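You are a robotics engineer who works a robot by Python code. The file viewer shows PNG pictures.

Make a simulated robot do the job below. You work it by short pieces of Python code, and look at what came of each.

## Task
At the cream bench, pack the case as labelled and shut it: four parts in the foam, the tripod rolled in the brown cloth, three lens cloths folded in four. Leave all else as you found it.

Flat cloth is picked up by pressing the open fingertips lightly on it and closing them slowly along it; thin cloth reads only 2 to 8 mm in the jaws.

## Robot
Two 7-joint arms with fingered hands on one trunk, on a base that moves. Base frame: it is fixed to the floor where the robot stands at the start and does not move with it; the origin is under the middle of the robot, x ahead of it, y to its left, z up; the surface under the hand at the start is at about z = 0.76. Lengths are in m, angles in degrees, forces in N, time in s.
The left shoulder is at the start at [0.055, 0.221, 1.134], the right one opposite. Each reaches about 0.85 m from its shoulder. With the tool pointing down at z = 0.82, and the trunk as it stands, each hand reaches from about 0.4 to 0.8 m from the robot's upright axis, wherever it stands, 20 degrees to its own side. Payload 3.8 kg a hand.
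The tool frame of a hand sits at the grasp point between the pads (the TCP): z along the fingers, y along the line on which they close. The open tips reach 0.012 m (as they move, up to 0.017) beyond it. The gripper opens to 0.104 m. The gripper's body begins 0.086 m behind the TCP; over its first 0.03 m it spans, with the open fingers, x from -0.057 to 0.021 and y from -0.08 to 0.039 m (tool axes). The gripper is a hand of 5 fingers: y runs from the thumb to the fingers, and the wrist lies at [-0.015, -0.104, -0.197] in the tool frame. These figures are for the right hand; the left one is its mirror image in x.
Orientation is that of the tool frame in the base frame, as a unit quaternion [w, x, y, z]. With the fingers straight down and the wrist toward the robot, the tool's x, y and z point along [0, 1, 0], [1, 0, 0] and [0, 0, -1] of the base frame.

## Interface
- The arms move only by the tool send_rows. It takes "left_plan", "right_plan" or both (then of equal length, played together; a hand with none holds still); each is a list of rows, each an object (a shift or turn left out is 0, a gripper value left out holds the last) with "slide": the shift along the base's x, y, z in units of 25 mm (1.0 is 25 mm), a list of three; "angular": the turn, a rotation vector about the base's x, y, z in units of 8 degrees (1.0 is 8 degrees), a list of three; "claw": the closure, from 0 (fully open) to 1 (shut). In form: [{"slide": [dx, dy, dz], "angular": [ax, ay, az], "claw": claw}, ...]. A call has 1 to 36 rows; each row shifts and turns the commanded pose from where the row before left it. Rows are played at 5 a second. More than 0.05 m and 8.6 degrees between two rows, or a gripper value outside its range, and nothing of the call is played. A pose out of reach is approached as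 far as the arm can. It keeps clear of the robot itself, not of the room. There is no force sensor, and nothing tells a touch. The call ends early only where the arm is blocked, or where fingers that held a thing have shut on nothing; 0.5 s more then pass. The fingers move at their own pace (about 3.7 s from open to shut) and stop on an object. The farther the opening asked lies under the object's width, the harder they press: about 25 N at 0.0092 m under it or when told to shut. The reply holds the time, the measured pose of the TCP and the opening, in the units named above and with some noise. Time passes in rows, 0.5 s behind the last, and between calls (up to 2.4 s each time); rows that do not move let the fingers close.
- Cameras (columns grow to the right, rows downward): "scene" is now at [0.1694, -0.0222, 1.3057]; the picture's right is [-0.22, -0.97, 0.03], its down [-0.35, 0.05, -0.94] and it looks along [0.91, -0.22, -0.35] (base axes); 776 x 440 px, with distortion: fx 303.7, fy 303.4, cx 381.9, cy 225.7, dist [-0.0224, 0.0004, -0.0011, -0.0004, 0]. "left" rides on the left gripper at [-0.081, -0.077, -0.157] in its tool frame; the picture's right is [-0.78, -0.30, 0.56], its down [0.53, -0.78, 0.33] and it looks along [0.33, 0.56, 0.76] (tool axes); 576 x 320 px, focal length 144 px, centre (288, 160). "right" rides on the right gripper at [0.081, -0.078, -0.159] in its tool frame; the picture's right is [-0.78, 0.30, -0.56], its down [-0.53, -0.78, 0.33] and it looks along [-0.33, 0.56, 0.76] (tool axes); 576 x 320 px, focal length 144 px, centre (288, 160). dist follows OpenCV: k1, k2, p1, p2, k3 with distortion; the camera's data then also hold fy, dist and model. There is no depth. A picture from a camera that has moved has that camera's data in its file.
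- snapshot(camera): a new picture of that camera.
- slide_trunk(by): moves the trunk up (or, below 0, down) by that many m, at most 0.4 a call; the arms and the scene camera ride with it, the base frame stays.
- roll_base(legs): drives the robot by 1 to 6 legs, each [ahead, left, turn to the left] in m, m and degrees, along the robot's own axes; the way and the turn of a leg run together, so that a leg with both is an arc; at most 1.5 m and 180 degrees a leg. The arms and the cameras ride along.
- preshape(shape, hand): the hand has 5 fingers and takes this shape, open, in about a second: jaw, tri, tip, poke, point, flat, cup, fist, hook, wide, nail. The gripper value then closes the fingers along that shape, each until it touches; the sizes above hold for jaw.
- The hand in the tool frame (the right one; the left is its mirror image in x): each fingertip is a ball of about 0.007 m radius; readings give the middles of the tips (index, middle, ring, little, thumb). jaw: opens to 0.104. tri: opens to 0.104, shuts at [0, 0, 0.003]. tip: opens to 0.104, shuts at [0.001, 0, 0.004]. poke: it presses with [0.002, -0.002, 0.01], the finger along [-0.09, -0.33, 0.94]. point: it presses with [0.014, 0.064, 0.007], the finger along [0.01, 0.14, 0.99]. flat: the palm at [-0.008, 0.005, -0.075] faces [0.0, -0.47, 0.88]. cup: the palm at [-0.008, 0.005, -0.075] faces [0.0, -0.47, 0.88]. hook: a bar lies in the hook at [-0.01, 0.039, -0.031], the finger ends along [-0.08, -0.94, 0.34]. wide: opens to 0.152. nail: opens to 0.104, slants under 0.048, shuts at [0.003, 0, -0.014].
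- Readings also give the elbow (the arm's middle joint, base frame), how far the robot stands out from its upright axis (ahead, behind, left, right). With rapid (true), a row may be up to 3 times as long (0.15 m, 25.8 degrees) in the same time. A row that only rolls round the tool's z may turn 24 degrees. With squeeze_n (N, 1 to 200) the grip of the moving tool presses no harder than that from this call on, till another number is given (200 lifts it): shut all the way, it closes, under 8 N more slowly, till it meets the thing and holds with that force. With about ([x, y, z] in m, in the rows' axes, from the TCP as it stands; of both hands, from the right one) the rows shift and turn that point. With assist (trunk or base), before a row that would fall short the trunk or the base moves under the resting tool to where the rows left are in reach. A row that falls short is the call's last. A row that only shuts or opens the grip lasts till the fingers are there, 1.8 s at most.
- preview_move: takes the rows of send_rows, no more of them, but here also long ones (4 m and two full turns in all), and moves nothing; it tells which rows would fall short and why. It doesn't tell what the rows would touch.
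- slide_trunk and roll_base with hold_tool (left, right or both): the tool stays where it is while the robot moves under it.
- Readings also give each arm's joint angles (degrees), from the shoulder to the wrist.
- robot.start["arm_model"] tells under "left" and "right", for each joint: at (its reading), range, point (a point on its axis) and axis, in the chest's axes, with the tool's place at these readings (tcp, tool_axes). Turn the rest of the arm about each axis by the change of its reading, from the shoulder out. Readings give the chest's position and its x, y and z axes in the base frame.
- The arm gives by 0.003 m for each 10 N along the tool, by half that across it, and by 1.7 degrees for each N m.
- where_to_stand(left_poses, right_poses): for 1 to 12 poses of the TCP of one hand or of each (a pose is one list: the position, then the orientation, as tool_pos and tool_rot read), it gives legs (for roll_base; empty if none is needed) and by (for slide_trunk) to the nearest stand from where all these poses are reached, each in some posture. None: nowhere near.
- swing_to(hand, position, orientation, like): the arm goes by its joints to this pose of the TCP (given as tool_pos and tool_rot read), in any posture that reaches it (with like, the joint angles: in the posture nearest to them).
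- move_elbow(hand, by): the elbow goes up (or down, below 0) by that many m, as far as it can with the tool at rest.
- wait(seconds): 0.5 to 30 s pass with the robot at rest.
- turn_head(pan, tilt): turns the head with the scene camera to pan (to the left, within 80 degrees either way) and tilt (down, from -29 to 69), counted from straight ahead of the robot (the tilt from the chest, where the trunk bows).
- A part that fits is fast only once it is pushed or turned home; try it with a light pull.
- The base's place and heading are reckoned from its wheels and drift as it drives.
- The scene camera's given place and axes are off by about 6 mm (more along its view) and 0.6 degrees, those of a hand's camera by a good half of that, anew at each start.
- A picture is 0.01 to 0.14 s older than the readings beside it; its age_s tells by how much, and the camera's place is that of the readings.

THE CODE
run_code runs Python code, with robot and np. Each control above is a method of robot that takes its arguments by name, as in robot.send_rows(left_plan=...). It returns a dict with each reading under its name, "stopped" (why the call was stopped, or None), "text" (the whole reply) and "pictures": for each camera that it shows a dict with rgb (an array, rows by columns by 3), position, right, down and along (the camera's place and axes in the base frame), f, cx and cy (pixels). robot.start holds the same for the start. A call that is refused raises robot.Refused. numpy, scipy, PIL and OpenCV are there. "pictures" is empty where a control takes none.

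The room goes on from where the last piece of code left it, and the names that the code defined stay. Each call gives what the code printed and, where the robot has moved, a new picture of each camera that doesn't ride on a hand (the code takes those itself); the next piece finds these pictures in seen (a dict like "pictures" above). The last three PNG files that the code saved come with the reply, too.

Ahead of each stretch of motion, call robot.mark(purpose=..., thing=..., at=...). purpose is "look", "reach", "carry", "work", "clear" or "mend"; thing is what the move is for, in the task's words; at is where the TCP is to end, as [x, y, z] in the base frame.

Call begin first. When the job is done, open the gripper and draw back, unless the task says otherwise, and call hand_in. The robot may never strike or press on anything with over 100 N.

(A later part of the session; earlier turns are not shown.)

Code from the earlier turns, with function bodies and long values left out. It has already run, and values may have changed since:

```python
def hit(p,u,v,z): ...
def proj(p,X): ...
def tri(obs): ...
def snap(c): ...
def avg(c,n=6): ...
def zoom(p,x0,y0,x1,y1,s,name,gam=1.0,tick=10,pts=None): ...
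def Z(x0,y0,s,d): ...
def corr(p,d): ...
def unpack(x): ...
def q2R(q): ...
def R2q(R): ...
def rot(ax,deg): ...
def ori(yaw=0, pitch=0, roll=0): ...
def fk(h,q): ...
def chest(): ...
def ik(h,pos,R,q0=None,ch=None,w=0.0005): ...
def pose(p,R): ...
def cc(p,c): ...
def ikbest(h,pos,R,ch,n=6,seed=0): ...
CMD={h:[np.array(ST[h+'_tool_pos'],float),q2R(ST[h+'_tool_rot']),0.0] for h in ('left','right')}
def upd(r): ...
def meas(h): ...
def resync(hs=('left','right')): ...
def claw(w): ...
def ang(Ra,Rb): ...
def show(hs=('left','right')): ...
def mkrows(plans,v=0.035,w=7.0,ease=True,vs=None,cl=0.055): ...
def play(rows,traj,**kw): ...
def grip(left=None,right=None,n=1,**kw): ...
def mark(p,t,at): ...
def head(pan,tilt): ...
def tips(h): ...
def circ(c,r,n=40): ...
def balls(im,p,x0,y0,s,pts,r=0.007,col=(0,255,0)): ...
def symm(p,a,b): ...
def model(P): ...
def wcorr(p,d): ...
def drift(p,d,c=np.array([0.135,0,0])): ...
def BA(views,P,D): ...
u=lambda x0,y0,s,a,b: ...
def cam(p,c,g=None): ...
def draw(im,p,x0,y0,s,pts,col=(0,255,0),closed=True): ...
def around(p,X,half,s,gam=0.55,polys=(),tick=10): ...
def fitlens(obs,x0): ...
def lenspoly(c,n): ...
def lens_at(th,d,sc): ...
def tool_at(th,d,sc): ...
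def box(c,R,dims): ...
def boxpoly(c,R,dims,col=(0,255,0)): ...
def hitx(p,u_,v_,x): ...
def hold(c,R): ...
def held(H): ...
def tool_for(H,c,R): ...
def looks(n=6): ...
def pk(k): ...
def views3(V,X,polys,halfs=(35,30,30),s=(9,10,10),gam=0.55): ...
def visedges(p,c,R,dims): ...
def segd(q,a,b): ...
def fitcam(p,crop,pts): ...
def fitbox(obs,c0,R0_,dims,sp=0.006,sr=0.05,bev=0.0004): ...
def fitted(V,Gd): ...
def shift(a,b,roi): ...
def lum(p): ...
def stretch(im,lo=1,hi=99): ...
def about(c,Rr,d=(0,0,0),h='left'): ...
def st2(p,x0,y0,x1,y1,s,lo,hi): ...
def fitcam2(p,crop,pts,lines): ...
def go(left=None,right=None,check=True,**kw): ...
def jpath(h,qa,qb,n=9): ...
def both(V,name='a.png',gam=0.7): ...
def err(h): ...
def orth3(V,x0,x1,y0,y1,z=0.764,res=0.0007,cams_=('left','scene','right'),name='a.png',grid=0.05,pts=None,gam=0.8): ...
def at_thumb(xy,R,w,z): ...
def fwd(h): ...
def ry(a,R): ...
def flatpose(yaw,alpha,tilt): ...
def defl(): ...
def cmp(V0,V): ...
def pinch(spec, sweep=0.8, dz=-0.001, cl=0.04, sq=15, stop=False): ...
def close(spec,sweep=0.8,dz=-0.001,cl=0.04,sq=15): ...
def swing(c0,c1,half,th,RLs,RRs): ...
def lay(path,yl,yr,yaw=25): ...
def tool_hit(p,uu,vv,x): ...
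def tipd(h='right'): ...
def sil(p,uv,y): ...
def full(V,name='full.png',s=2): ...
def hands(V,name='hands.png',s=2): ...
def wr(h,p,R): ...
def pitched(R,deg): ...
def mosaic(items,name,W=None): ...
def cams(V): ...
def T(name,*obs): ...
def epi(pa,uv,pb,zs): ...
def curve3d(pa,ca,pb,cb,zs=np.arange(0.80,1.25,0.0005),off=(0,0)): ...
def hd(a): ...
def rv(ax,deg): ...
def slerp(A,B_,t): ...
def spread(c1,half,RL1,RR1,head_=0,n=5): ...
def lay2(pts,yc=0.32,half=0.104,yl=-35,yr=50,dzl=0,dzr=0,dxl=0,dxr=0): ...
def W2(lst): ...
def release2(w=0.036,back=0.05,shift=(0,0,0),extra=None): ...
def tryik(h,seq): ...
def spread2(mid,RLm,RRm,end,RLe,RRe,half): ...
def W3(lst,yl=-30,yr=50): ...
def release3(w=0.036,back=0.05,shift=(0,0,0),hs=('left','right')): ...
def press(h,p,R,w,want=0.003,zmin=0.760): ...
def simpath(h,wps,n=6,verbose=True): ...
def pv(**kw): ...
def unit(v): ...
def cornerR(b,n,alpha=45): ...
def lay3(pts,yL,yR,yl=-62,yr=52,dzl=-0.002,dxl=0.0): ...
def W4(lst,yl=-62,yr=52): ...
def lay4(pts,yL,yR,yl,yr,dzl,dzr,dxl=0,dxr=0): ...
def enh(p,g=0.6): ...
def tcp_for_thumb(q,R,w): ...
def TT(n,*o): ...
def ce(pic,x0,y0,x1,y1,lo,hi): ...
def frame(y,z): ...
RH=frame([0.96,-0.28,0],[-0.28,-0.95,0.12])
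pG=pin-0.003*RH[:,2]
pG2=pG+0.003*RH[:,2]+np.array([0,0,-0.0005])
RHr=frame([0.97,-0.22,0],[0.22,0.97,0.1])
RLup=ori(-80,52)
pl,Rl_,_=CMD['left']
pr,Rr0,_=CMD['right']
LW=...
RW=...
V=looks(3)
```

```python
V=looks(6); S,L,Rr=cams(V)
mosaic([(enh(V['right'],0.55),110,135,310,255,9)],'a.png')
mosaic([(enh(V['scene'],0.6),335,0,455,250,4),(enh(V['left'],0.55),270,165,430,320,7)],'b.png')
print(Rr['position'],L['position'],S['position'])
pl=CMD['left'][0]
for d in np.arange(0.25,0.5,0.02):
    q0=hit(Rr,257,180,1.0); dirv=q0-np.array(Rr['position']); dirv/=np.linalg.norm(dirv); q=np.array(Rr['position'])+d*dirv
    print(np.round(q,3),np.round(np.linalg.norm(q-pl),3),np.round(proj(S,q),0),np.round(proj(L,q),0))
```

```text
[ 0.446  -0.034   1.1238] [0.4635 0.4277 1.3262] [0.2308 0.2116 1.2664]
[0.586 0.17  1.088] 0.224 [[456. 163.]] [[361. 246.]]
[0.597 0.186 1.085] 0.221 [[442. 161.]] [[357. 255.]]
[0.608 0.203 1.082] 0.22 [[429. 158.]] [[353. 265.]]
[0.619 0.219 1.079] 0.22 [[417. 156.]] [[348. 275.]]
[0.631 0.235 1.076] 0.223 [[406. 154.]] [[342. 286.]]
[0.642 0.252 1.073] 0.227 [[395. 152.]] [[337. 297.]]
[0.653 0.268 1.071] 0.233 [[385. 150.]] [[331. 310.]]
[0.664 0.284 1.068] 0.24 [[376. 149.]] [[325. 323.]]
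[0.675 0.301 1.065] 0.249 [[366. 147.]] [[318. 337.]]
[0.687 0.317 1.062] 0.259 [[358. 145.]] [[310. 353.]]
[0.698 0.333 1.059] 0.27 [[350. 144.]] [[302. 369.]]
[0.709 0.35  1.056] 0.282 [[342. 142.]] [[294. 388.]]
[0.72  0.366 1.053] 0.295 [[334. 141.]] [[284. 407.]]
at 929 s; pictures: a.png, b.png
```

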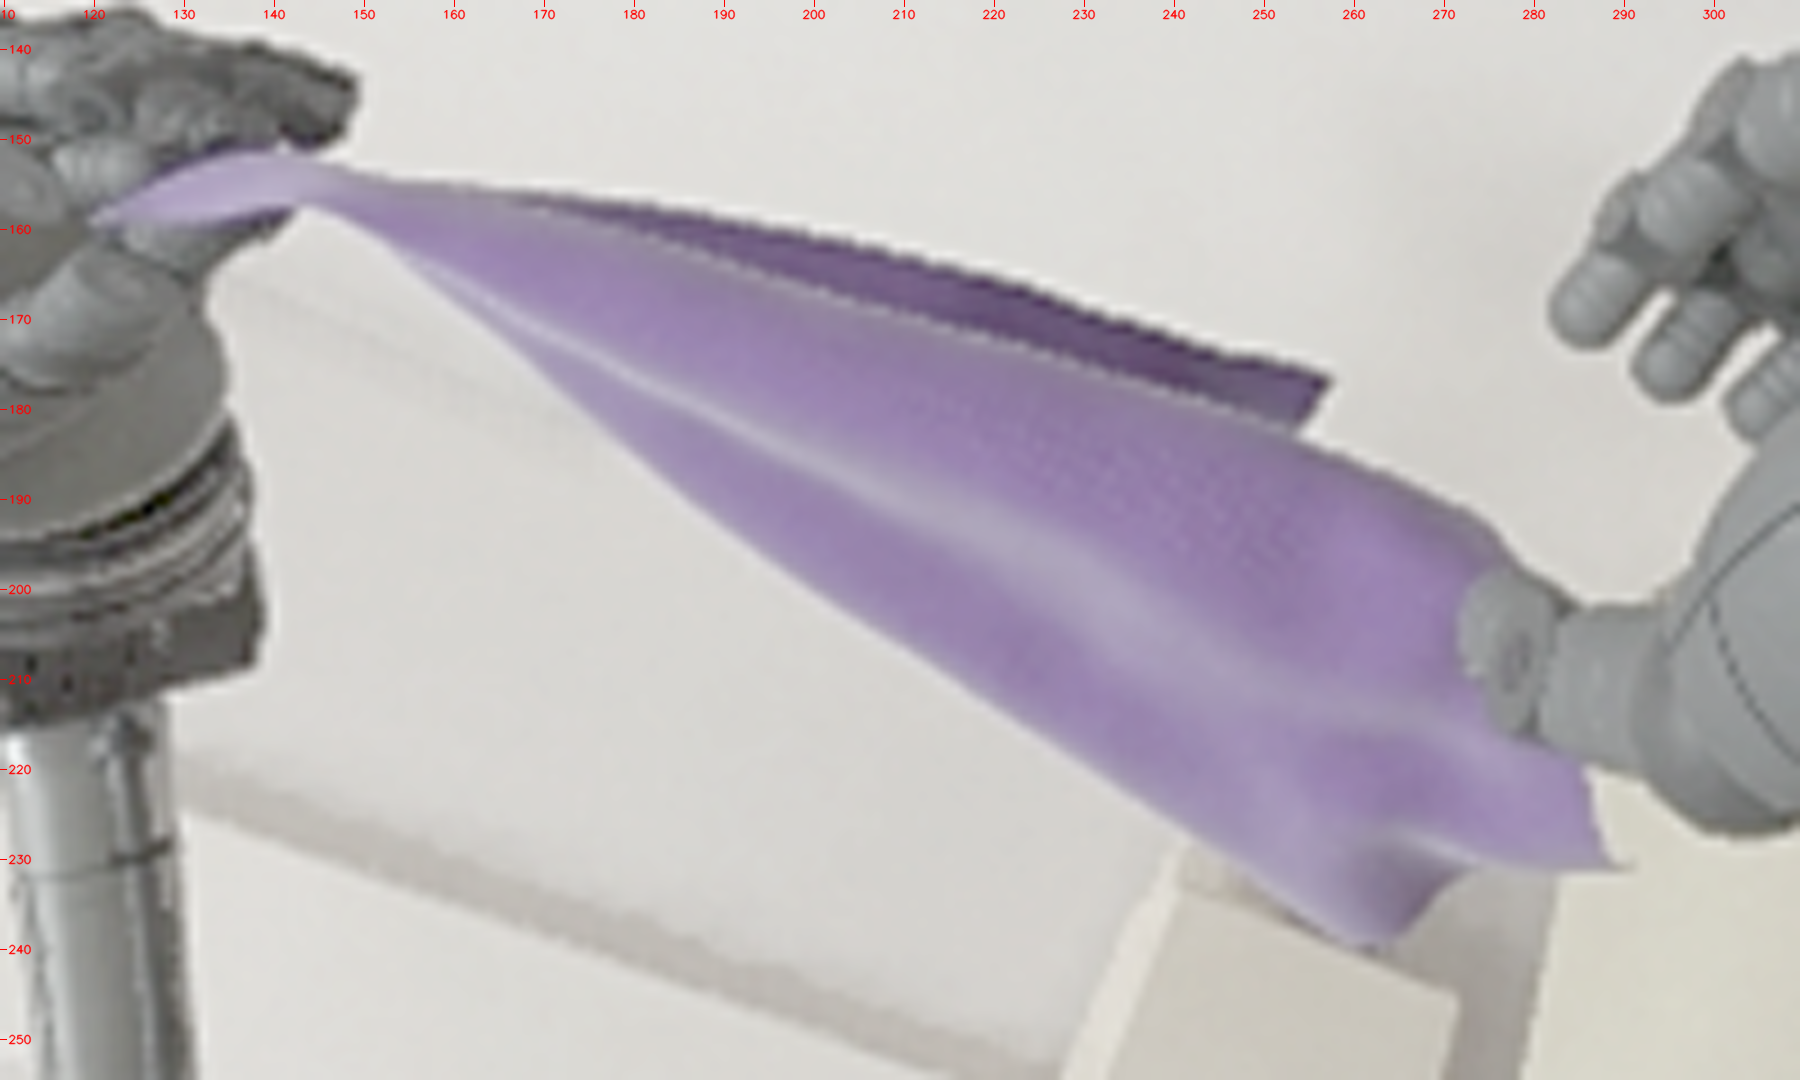

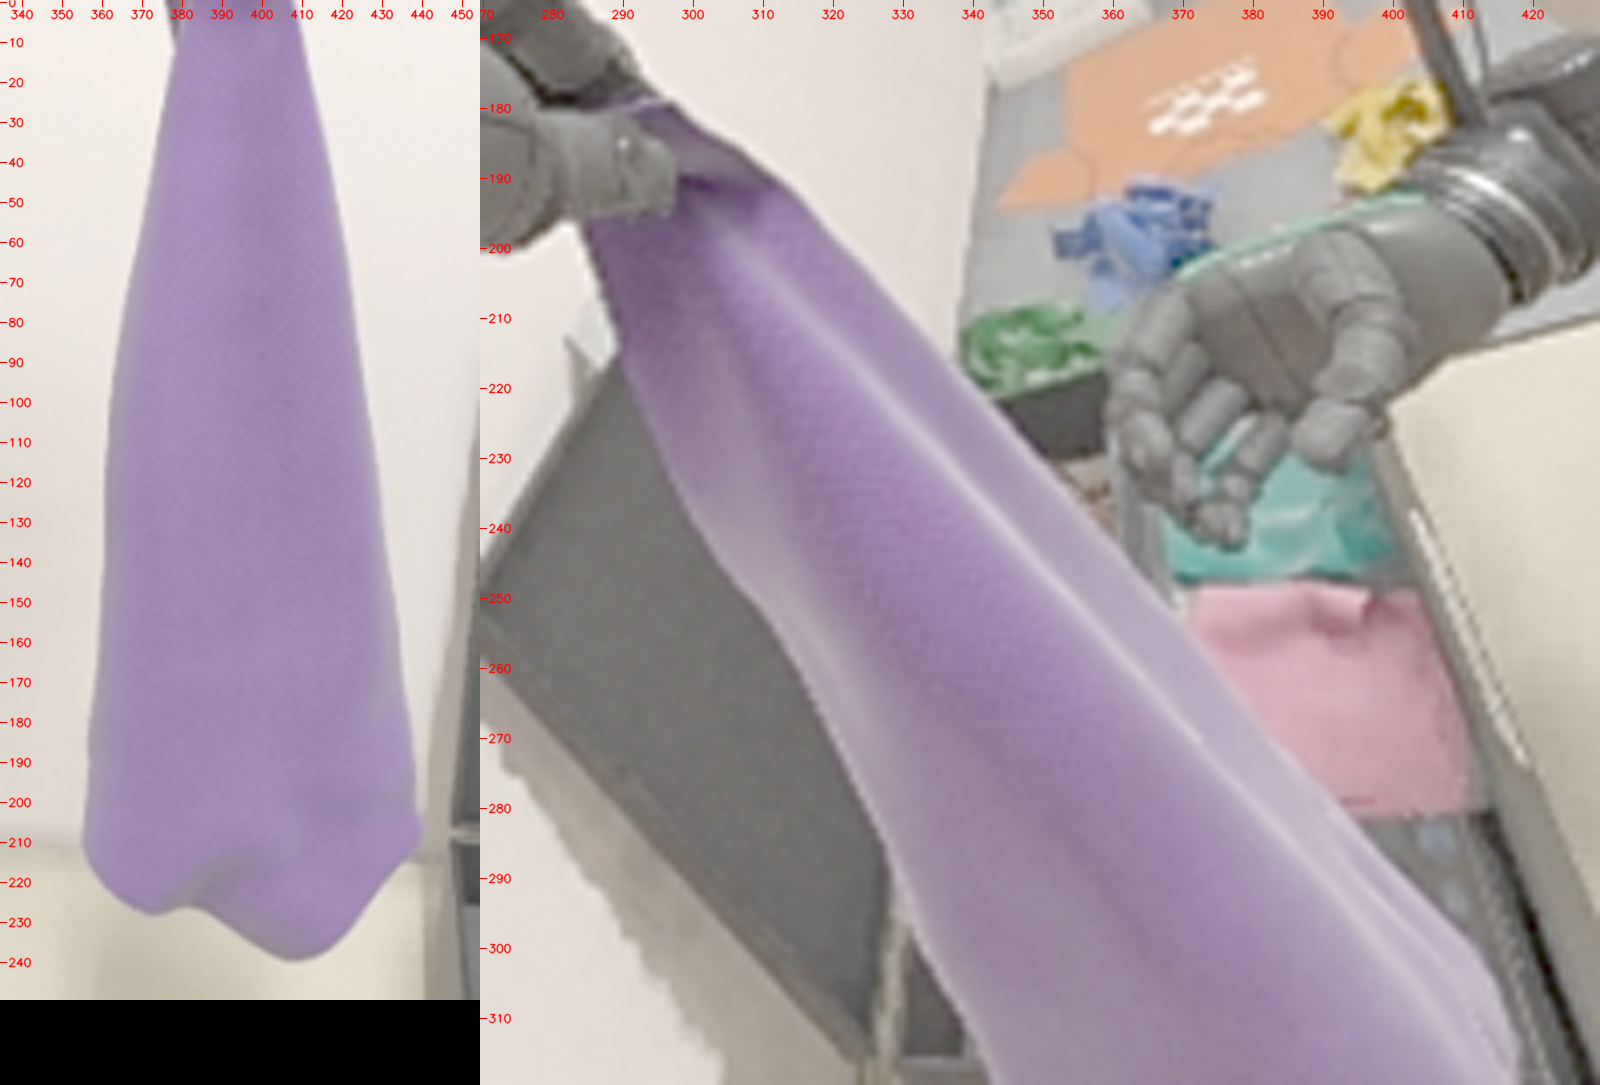

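```python
for p,R in [((0.575,0.27,1.19),ori(-100,25)),((0.56,0.28,1.18),ori(-110,15)),((0.54,0.29,1.17),ori(-120,15)),((0.54,0.29,1.17),ori(-100,5))]:
    print(p); simpath('left',[(np.array(p),R)])
    print(pv(left=[(np.array(p),R,1)]))
```

```text
(0.575, 0.27, 1.19)
[0.575 0.27  1.19 ] [103.  36. -62.  70. -43.  86. 126.] 0.0 elb [0.36 0.57 1.17]
every row is in reach
left 
(0.56, 0.28, 1.18)
[0.56 0.28 1.18] [107.  32. -65.  65. -45.  98. 121.] 0.0 elb [0.37 0.55 1.18]
every row is in reach
left 
(0.54, 0.29, 1.17)
[0.54 0.29 1.17] [105.  31. -64.  66. -43. 105. 116.] 0.0 elb [0.37 0.55 1.18]
every row is in reach
left 
(0.54, 0.29, 1.17)
[0.54 0.29 1.17] [110.  39. -68.  80. -52.  93. 134.] 0.0 elb [0.35 0.58 1.19]
every row is in reach
left
at 929 s; pictures: scene
```

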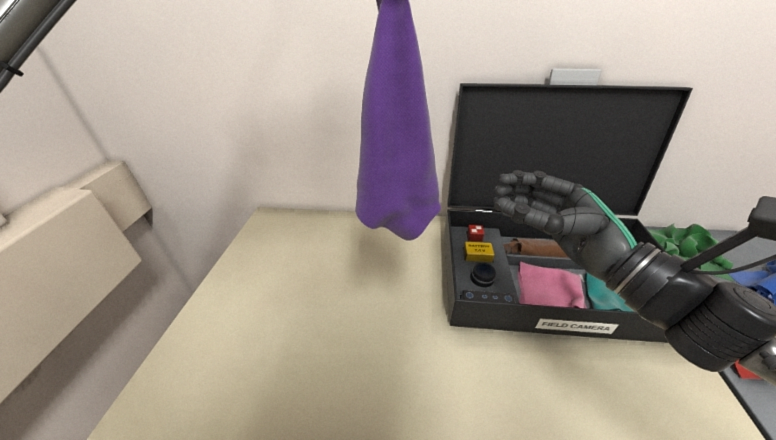

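```python
LW=[(np.array([0.55,0.285,1.20]),ori(-115,15),1)]
RW=[(np.array([0.56,0.11,0.985]),RHr,claw(0.035))]
mark('mend','purple lens cloth',LW[-1][0])
go(left=LW,right=RW,v=0.012,w=5)
V=looks(4); S,L,Rr=cams(V)
show(['right','left'])
full(V); hands(V)
```

```text
t 931.6 stopped None
right [0.5597 0.1099 0.9865] err [-0.3 -0.1  1.5] ang 0.6 open 0.0355 q [10.5, 53.3, -23.6, 122.3, -9.6, 1.3, 151.4] elb [0.1479, -0.249, 0.9499]
left [0.5493 0.2849 1.1996] err [-0.7 -0.1 -0.4] ang 0.4 open 0.0 q [109.5, 29.5, -63.8, 62.0, -43.6, 103.9, 119.7] elb [0.374, 0.5408, 1.1941]
at 932 s; pictures: scene, full.png, hands.png
```

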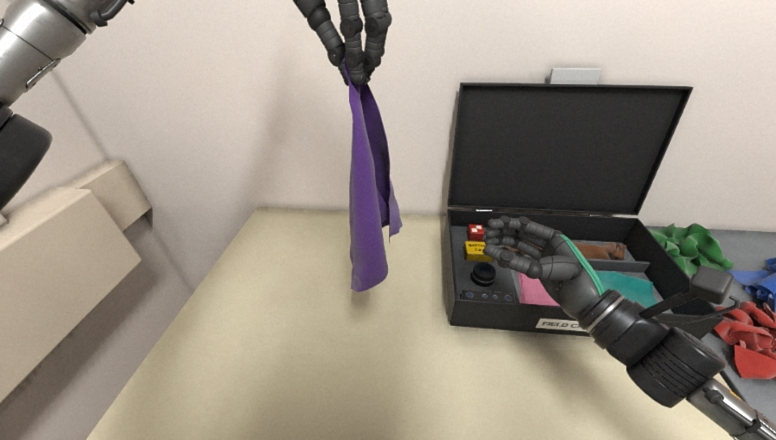

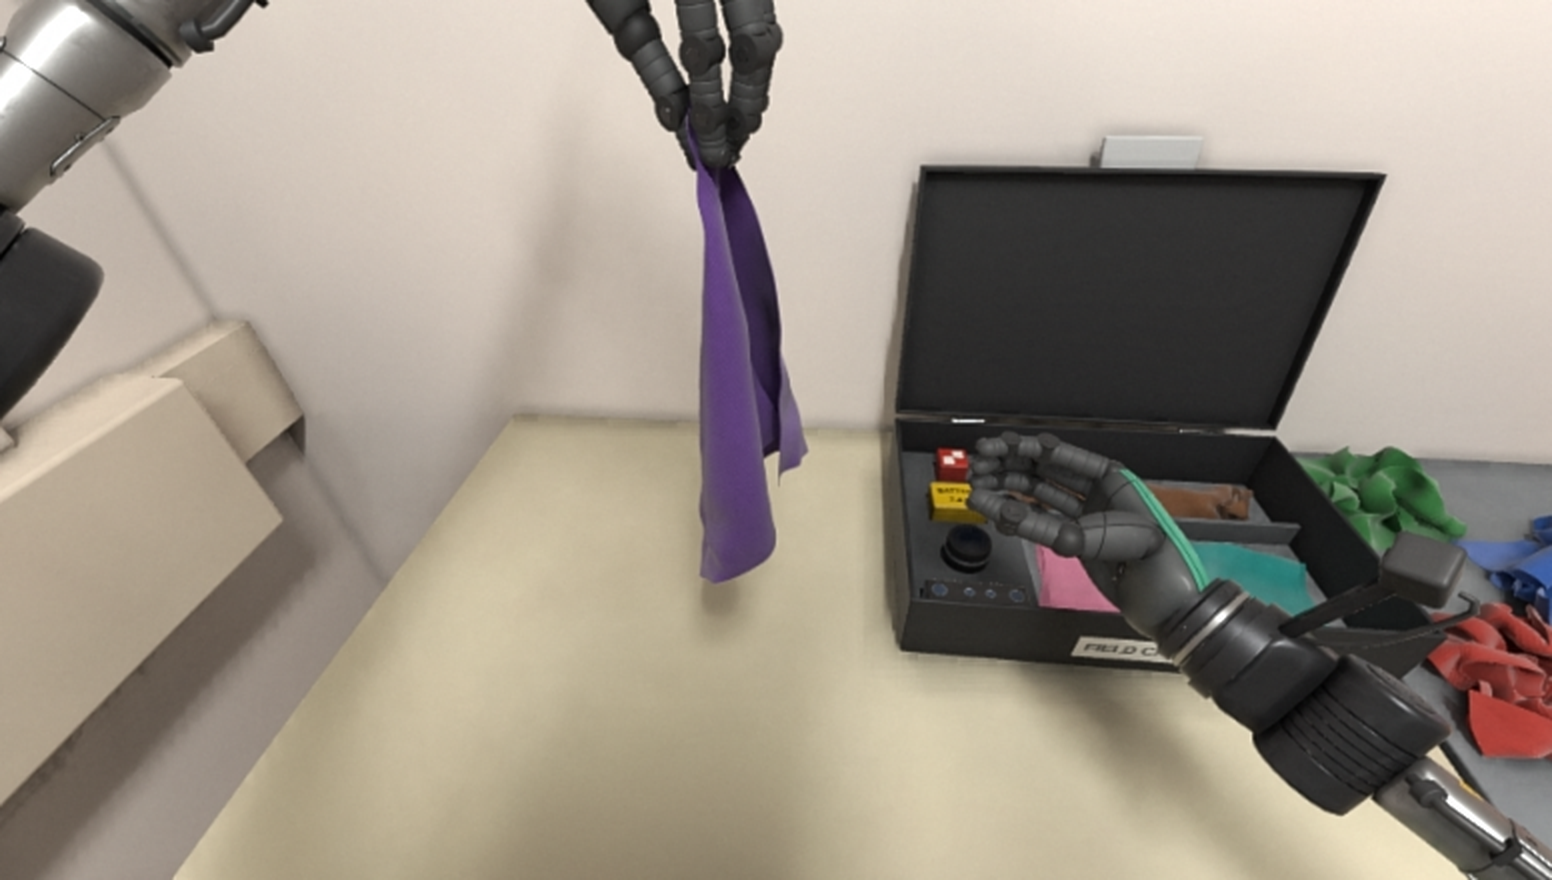

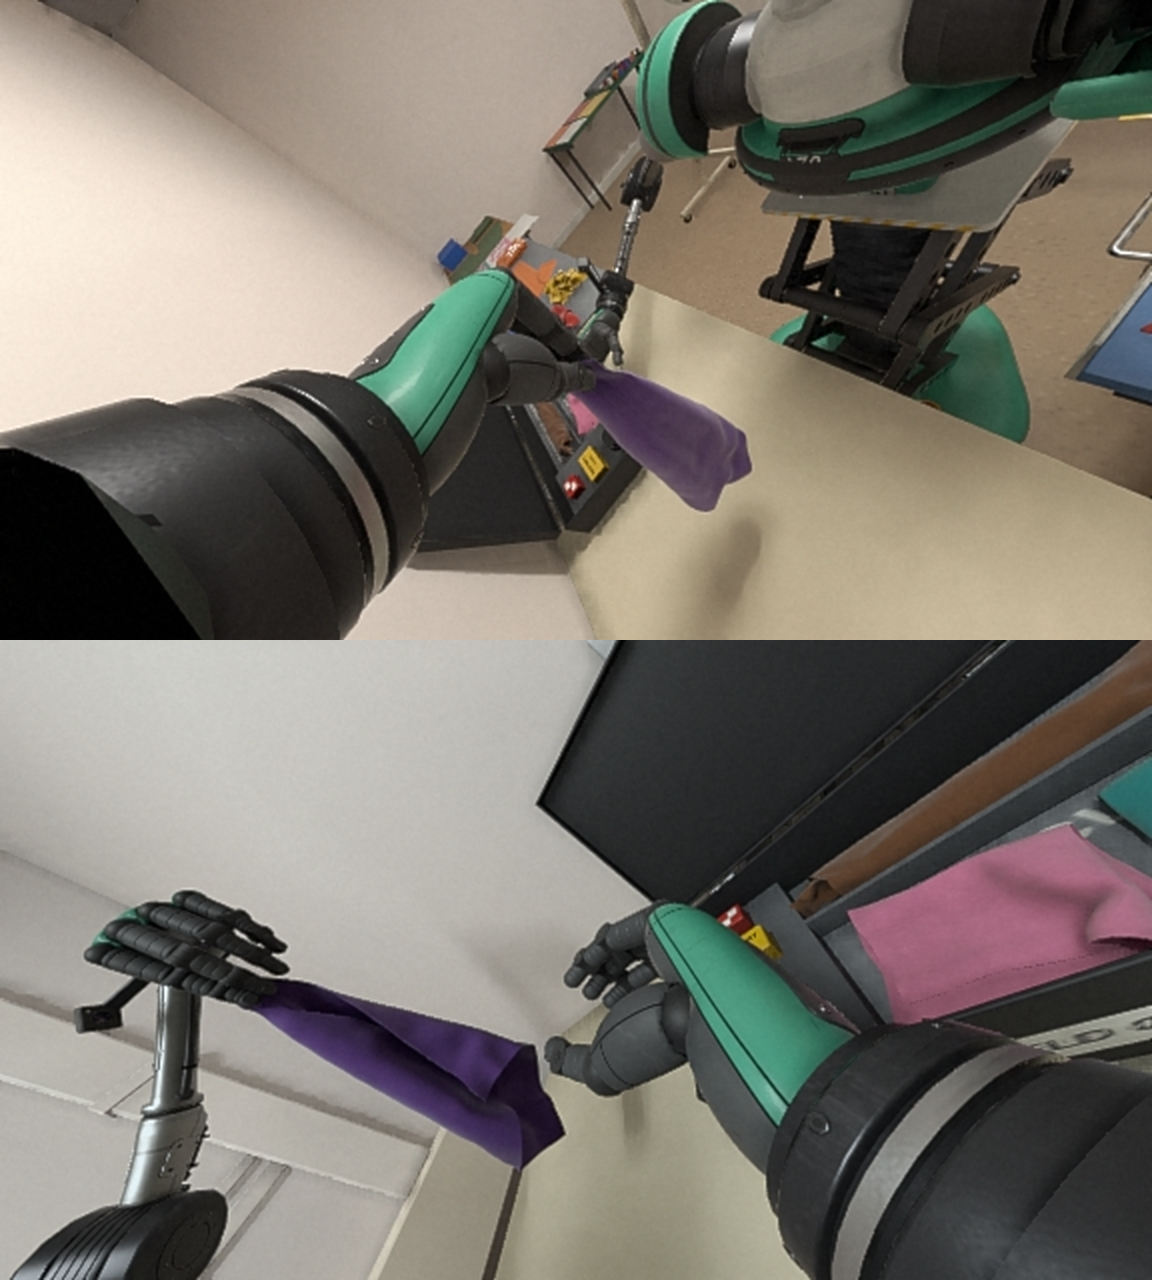

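```python
V=looks(8); S,L,Rr=cams(V)
mosaic([(ce(V['right'],0,0,0,0,0,130),120,155,295,275,10)],'a.png')
mosaic([(ce(V['scene'],0,0,0,0,0,170),330,50,425,300,5),(ce(V['left'],0,0,0,0,0,170),280,170,390,265,9)],'b.png')
```

```text
at 932 s; pictures: a.png, b.png
```

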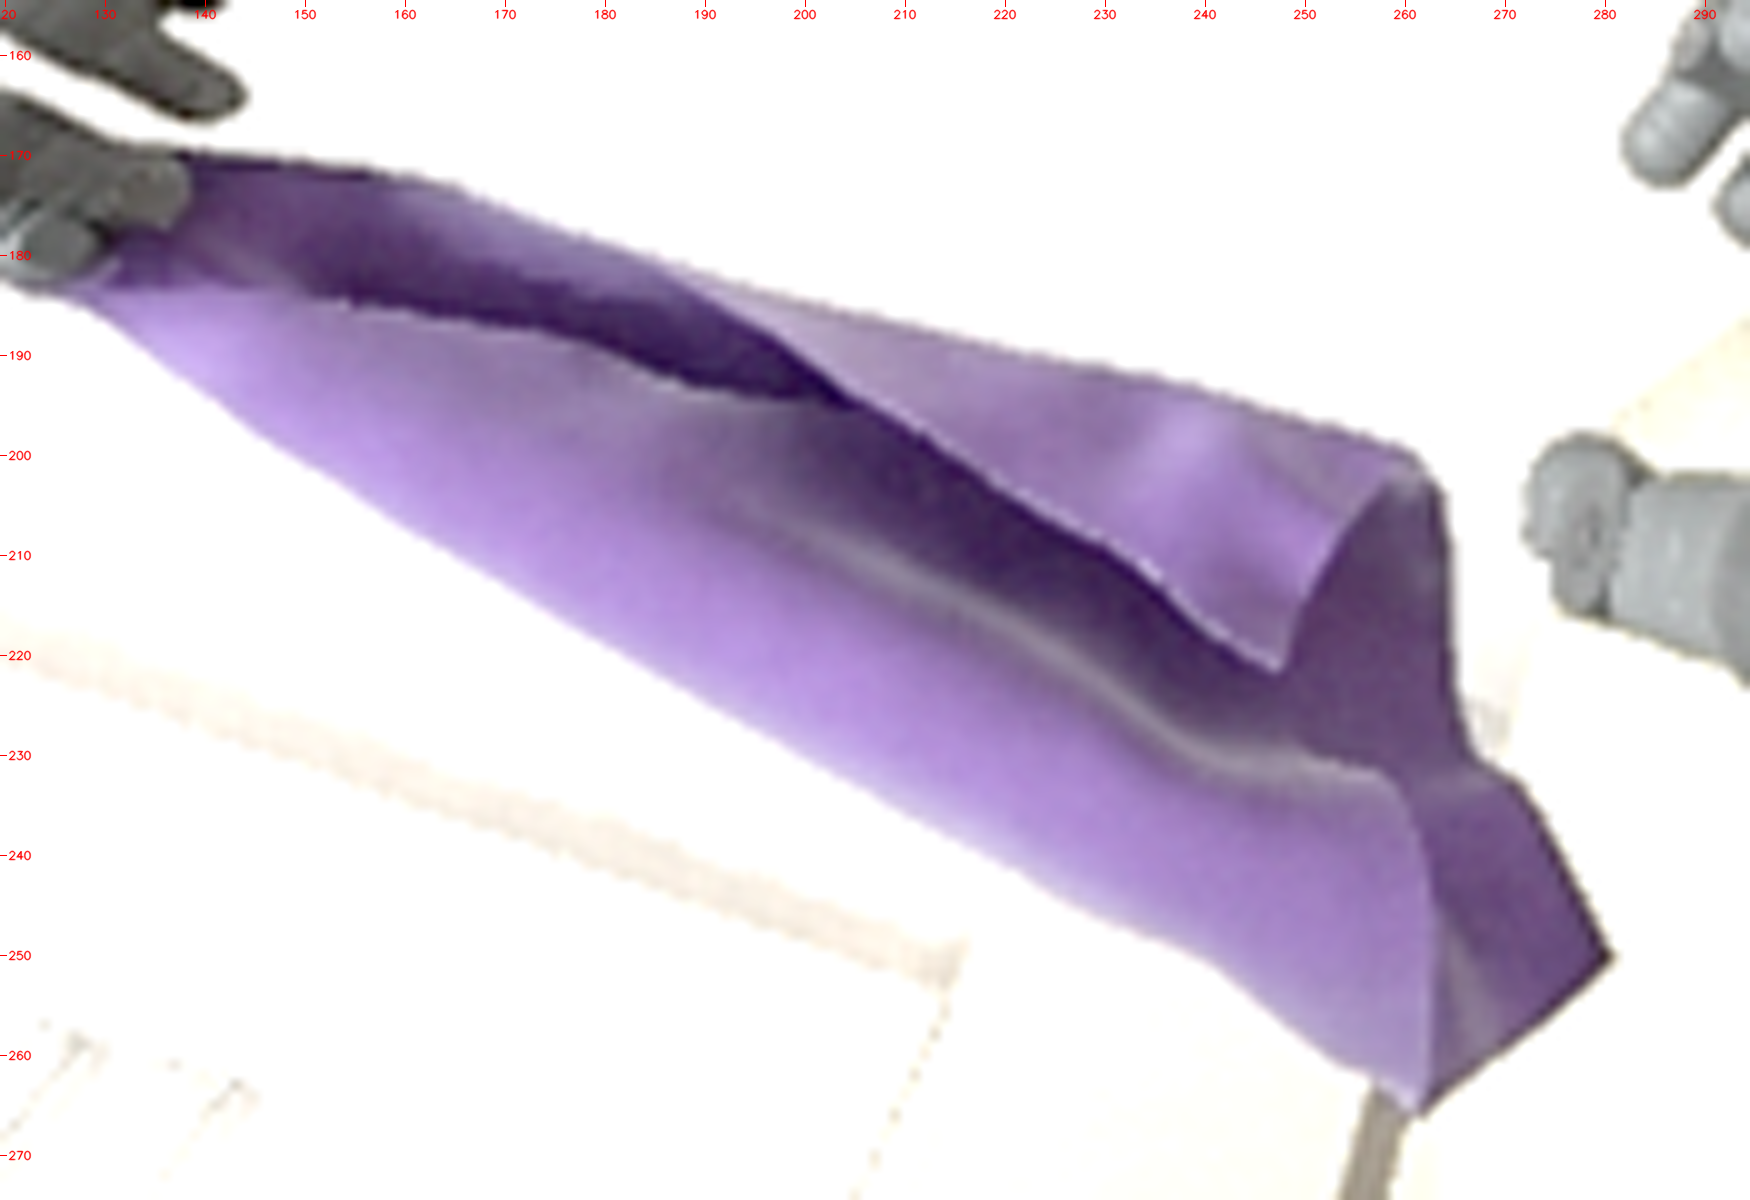

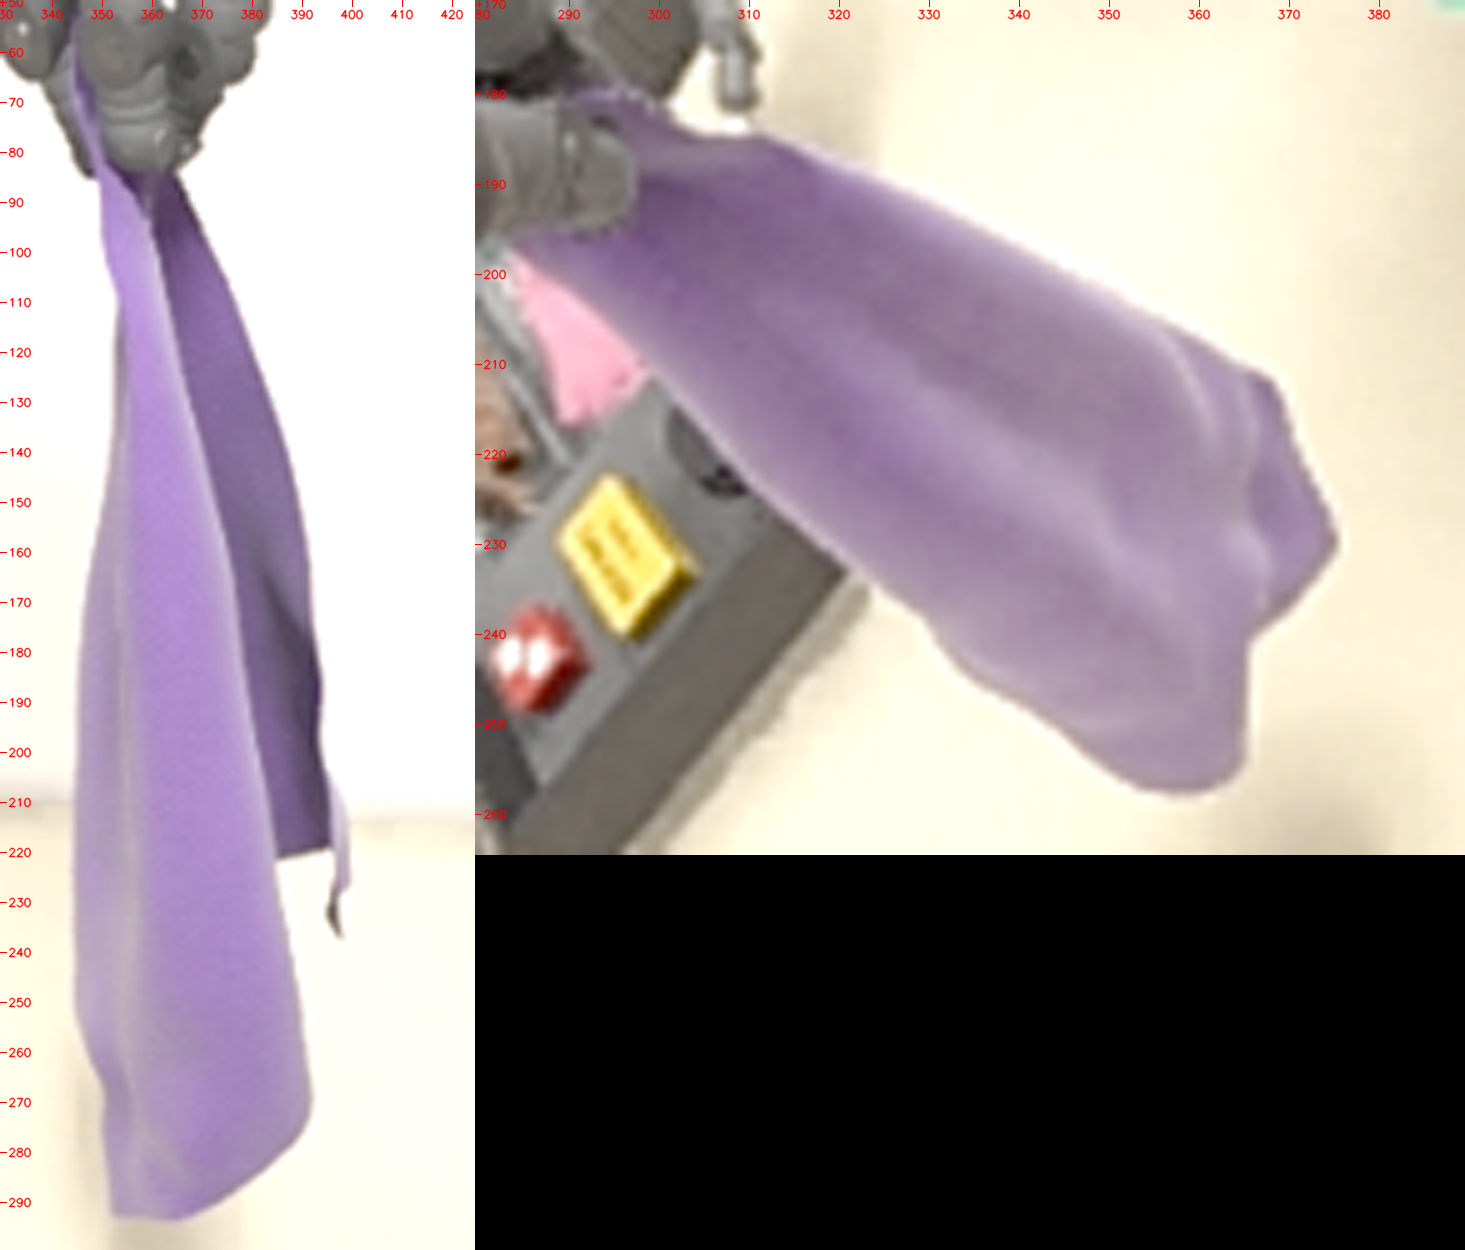

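```python
zs3=np.arange(0.8,1.22,0.0005)
print('hem');print(curve3d(S,[(355,89),(359.5,97),(362,107),(365,120),(368,133),(371,145),(374,157),(377,170)],Rr,[(130,183),(150,184),(165,186),(178,189),(190,193.5),(205,195)],zs3))
print('ridge');print(curve3d(S,[(378,180),(381,200),(385,225),(389,250),(392,268)],Rr,[(190,203),(205,209.5),(222,218),(238,229),(250,231),(259,233),(262,245)],zs3))
print('K edge');print(curve3d(S,[(368,93),(378,115),(389,145),(392.5,175),(394,200),(396,225)],Rr,[(137,170),(160,172),(187,182),(205,194),(230,210),(247.5,221.5)],zs3))
T('K',(S,398,237),(Rr,247.5,221.5))
T('frontbulge',(S,360,293),(Rr,262,266),(L,368,212))
T('bottom',(Rr,281,250),(L,375.5,229))
T('backbulge',(Rr,262,202),(S,399,222))
print(tips('left'))
```

```text
hem
[[0.5403 0.2817 1.185  0.2641]
 [0.5438 0.2785 1.1765 0.2383]
 [0.5491 0.2776 1.165  0.276 ]
 [0.553  0.276  1.15   0.2191]
 [0.5568 0.2742 1.134  0.2304]
 [0.5597 0.272  1.1185 0.2589]
 [0.5586 0.2689 1.104  0.1833]
 [0.5639 0.2667 1.084  0.1304]]
ridge
[[0.5423 0.2624 1.0825 0.1085]
 [0.5404 0.2592 1.0555 0.1664]
 [0.5358 0.2542 1.02   0.0429]
 [0.5327 0.249  0.979  0.0037]
 [0.5269 0.2443 0.95   0.0334]]
K edge
[[0.5694 0.2743 1.1735 0.2762]
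 [0.5712 0.2645 1.1495 0.0684]
 [0.5693 0.2521 1.115  0.268 ]
 [0.5612 0.2471 1.0795 0.1476]
 [0.5553 0.2446 1.0465 0.1225]
 [0.5485 0.2411 1.011  0.1621]]
K [0.5457 0.2383 0.9885] [[-0.3, 2.1], [-0.6, -1.5]]
frontbulge [0.4976 0.2817 0.9215] [[3.5, 1.8], [-1.4, -1.8], [1.8, 1.0]]
bottom [0.5281 0.2974 0.8768] [[-1.2, 4.7], [-3.0, 1.9]]
backbulge [0.595  0.2415 0.975 ] [[-0.8, -1.7], [-0.4, 2.5]]
[[0.5453 0.2795 1.1962]
 [0.5566 0.2745 1.1955]
 [0.5744 0.2727 1.1999]
 [0.5889 0.2682 1.2126]
 [0.5538 0.2875 1.1942]]
at 932 s; pictures: none, as the robot has not moved
```

```python
RK=frame([0.64,-0.77,0],[0.70,0.585,0.41]); print(RK)
w=0.035
pPre=tcp_for_thumb([0.520,0.226,1.006],RK,w); pIn=tcp_for_thumb([0.567,0.255,1.008],RK,w)
RW=[(pPre,RK,claw(w))]
print(pv(right=RW+[(pIn,RK,claw(w))])); simpath('right',[(pPre,RK),(pIn,RK)])
print(pPre,wr('right',pPre,RK))
```

```text
[[-0.3153  0.6392  0.7015]
 [-0.262  -0.769   0.583 ]
 [ 0.9121  0.      0.4099]]
every row is in reach
right 
[0.534 0.205 1.005] [-18. -21. -27. 119.  17.  15.  55.] 0.0006 elb [0.02 0.09 0.88]
[0.581 0.234 1.007] [ -6. -21. -27. 108.  40.  18.  34.] 0.0 elb [0.07 0.09 0.87]
[0.5339 0.205  1.0048] [0.3339 0.1741 0.9103]
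at 932 s; pictures: scene
```

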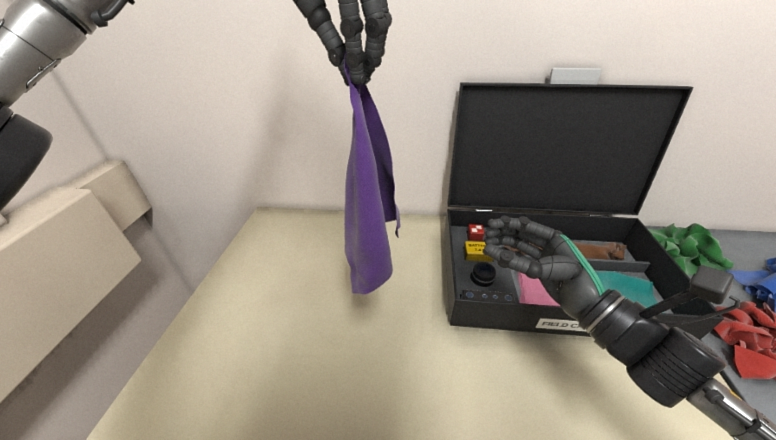

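```python
RK=rv([0,0,1],15)@frame([0.64,-0.77,0],[0.70,0.585,0.41])
pPre=tcp_for_thumb([0.535,0.214,1.004],RK,w)
mark('mend','purple lens cloth corner',pPre)
go(left=[(np.array([0.55,0.285,1.20]),ori(-100,15),1)],right=[(pPre,RK,claw(w))],v=0.012,w=4)
robot.wait(seconds=1.5)
V=looks(5); S,L,Rr=cams(V)
show(['right','left']); print(tips('right'))
mosaic([(ce(V['scene'],0,0,0,0,0,190),330,150,450,300,6),(ce(V['right'],0,0,0,0,0,170),230,130,370,290,6)],'a.png')
mosaic([(ce(V['left'],0,0,0,0,0,190),280,160,400,265,8)],'b.png')
```

```text
t 936.2 stopped None
right [0.5533 0.1971 1.0041] err [-0.5 -0.2  1.3] ang 0.3 open 0.0355 q [8.1, 21.3, -38.8, 119.7, 93.6, 29.0, 18.8] elb [0.1341, -0.111, 0.8551]
left [0.5497 0.2847 1.1992] err [-0.3 -0.3 -0.8] ang 0.3 open 0.0 q [108.6, 37.8, -64.2, 74.6, -46.7, 91.1, 131.6] elb [0.3542, 0.579, 1.1879]
[[0.5735 0.1839 1.0119]
 [0.577  0.1906 0.996 ]
 [0.5807 0.1919 0.979 ]
 [0.5789 0.1871 0.9612]
 [0.5341 0.2135 1.0061]]
at 938 s; pictures: scene, a.png, b.png
```

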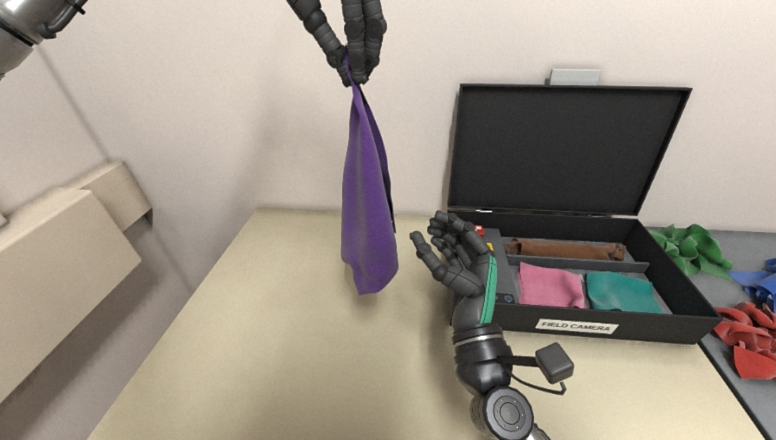

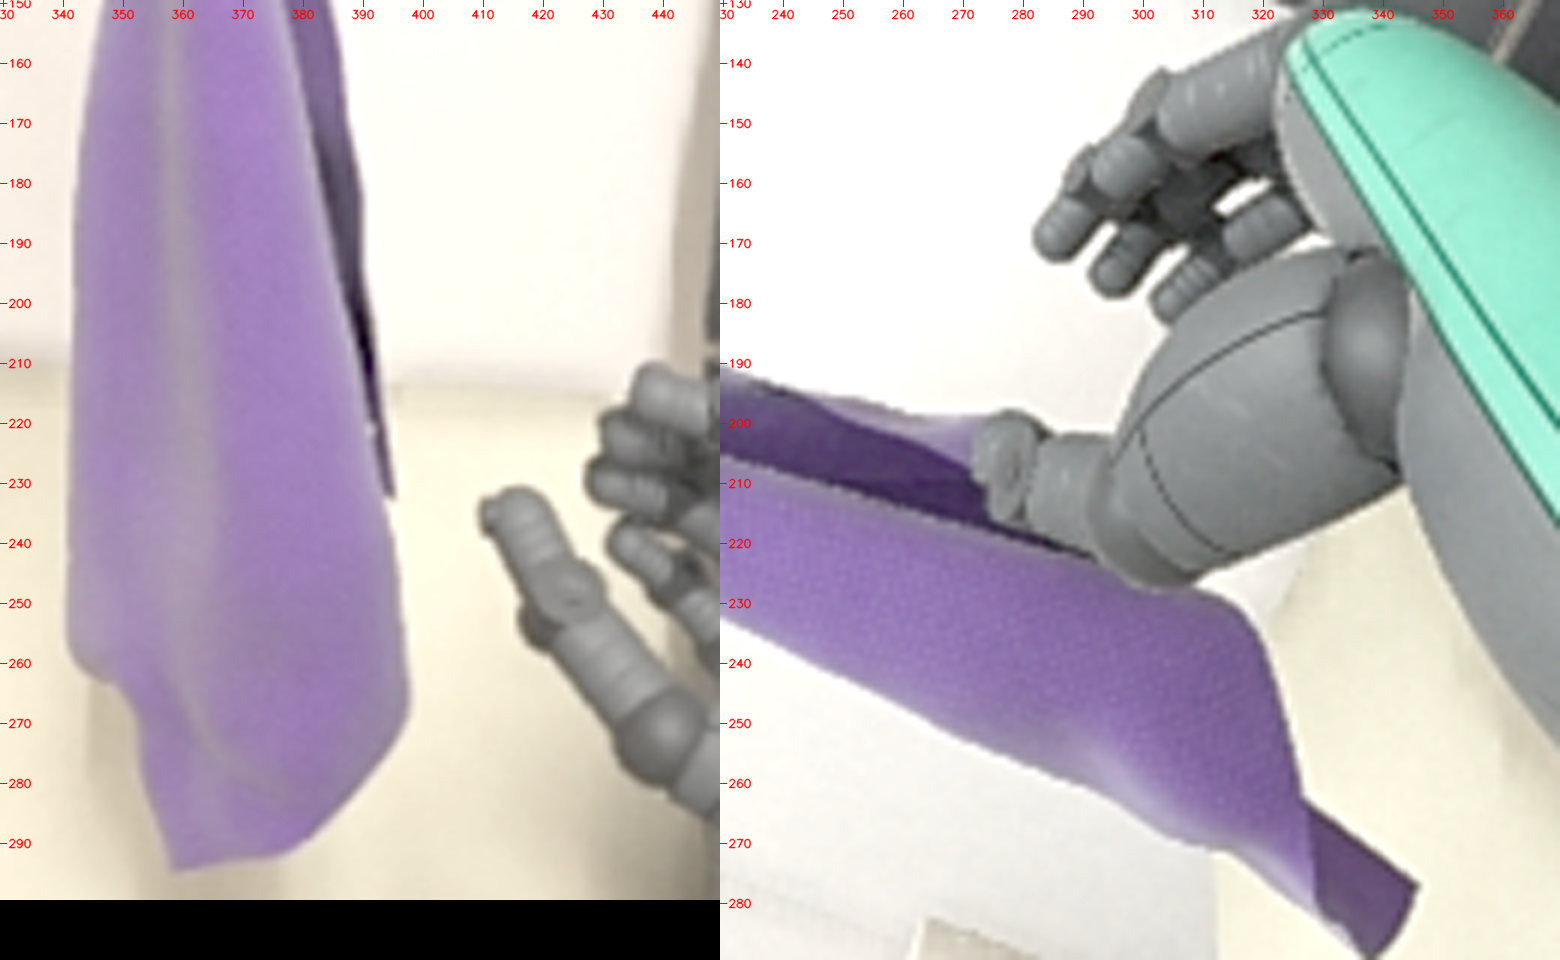

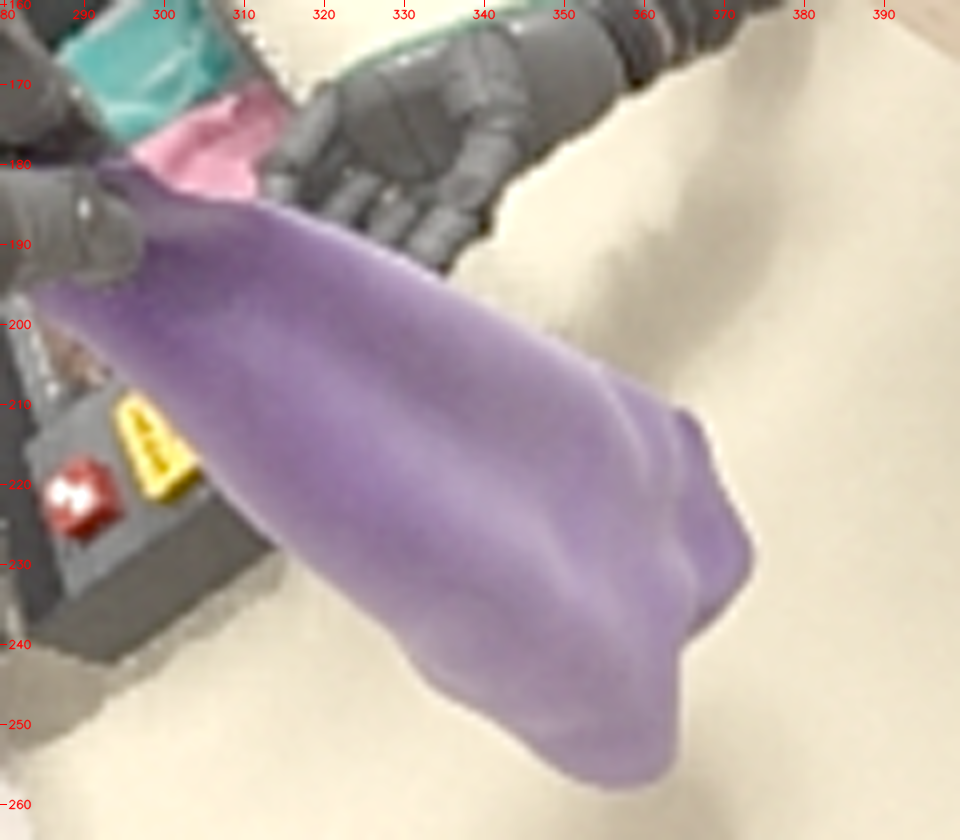

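```python
print('K edge');print(curve3d(S,[(389.5,180),(390,195),(391,207),(393,220),(395,232)],Rr,[(215,187),(230,191.5),(243,195),(255,200),(271,207),(290,215)],zs3))
print('ridge');print(curve3d(S,[(383,185),(388,210),(392,228),(396,245),(397.5,265)],Rr,[(230,205),(250,211),(272,217),(292,223),(312,229),(318,236)],zs3))
for nm,c in (('S',S),('R',Rr)): print(nm,np.round(proj(c,tips('right')[4]),1))
mosaic([(ce(V['right'],0,0,0,0,0,120),150,150,320,260,10)],'a.png')
```

```text
K edge
[[0.5657 0.2516 1.071  0.0116]
 [0.5672 0.2512 1.0475 0.1342]
 [0.564  0.2496 1.0305 0.0679]
 [0.5589 0.2464 1.0125 0.1013]
 [0.5545 0.2431 0.995  0.0124]]
ridge
[[0.5512 0.2579 1.072  3.6269]
 [0.5408 0.2508 1.042  0.0352]
 [0.539  0.2456 1.0145 0.0275]
 [0.5361 0.2398 0.9875 0.0216]
 [0.5359 0.2374 0.949  0.1292]]
S [[416. 237.]]
R [[277.7 201.6]]
at 938 s; pictures: a.png
```

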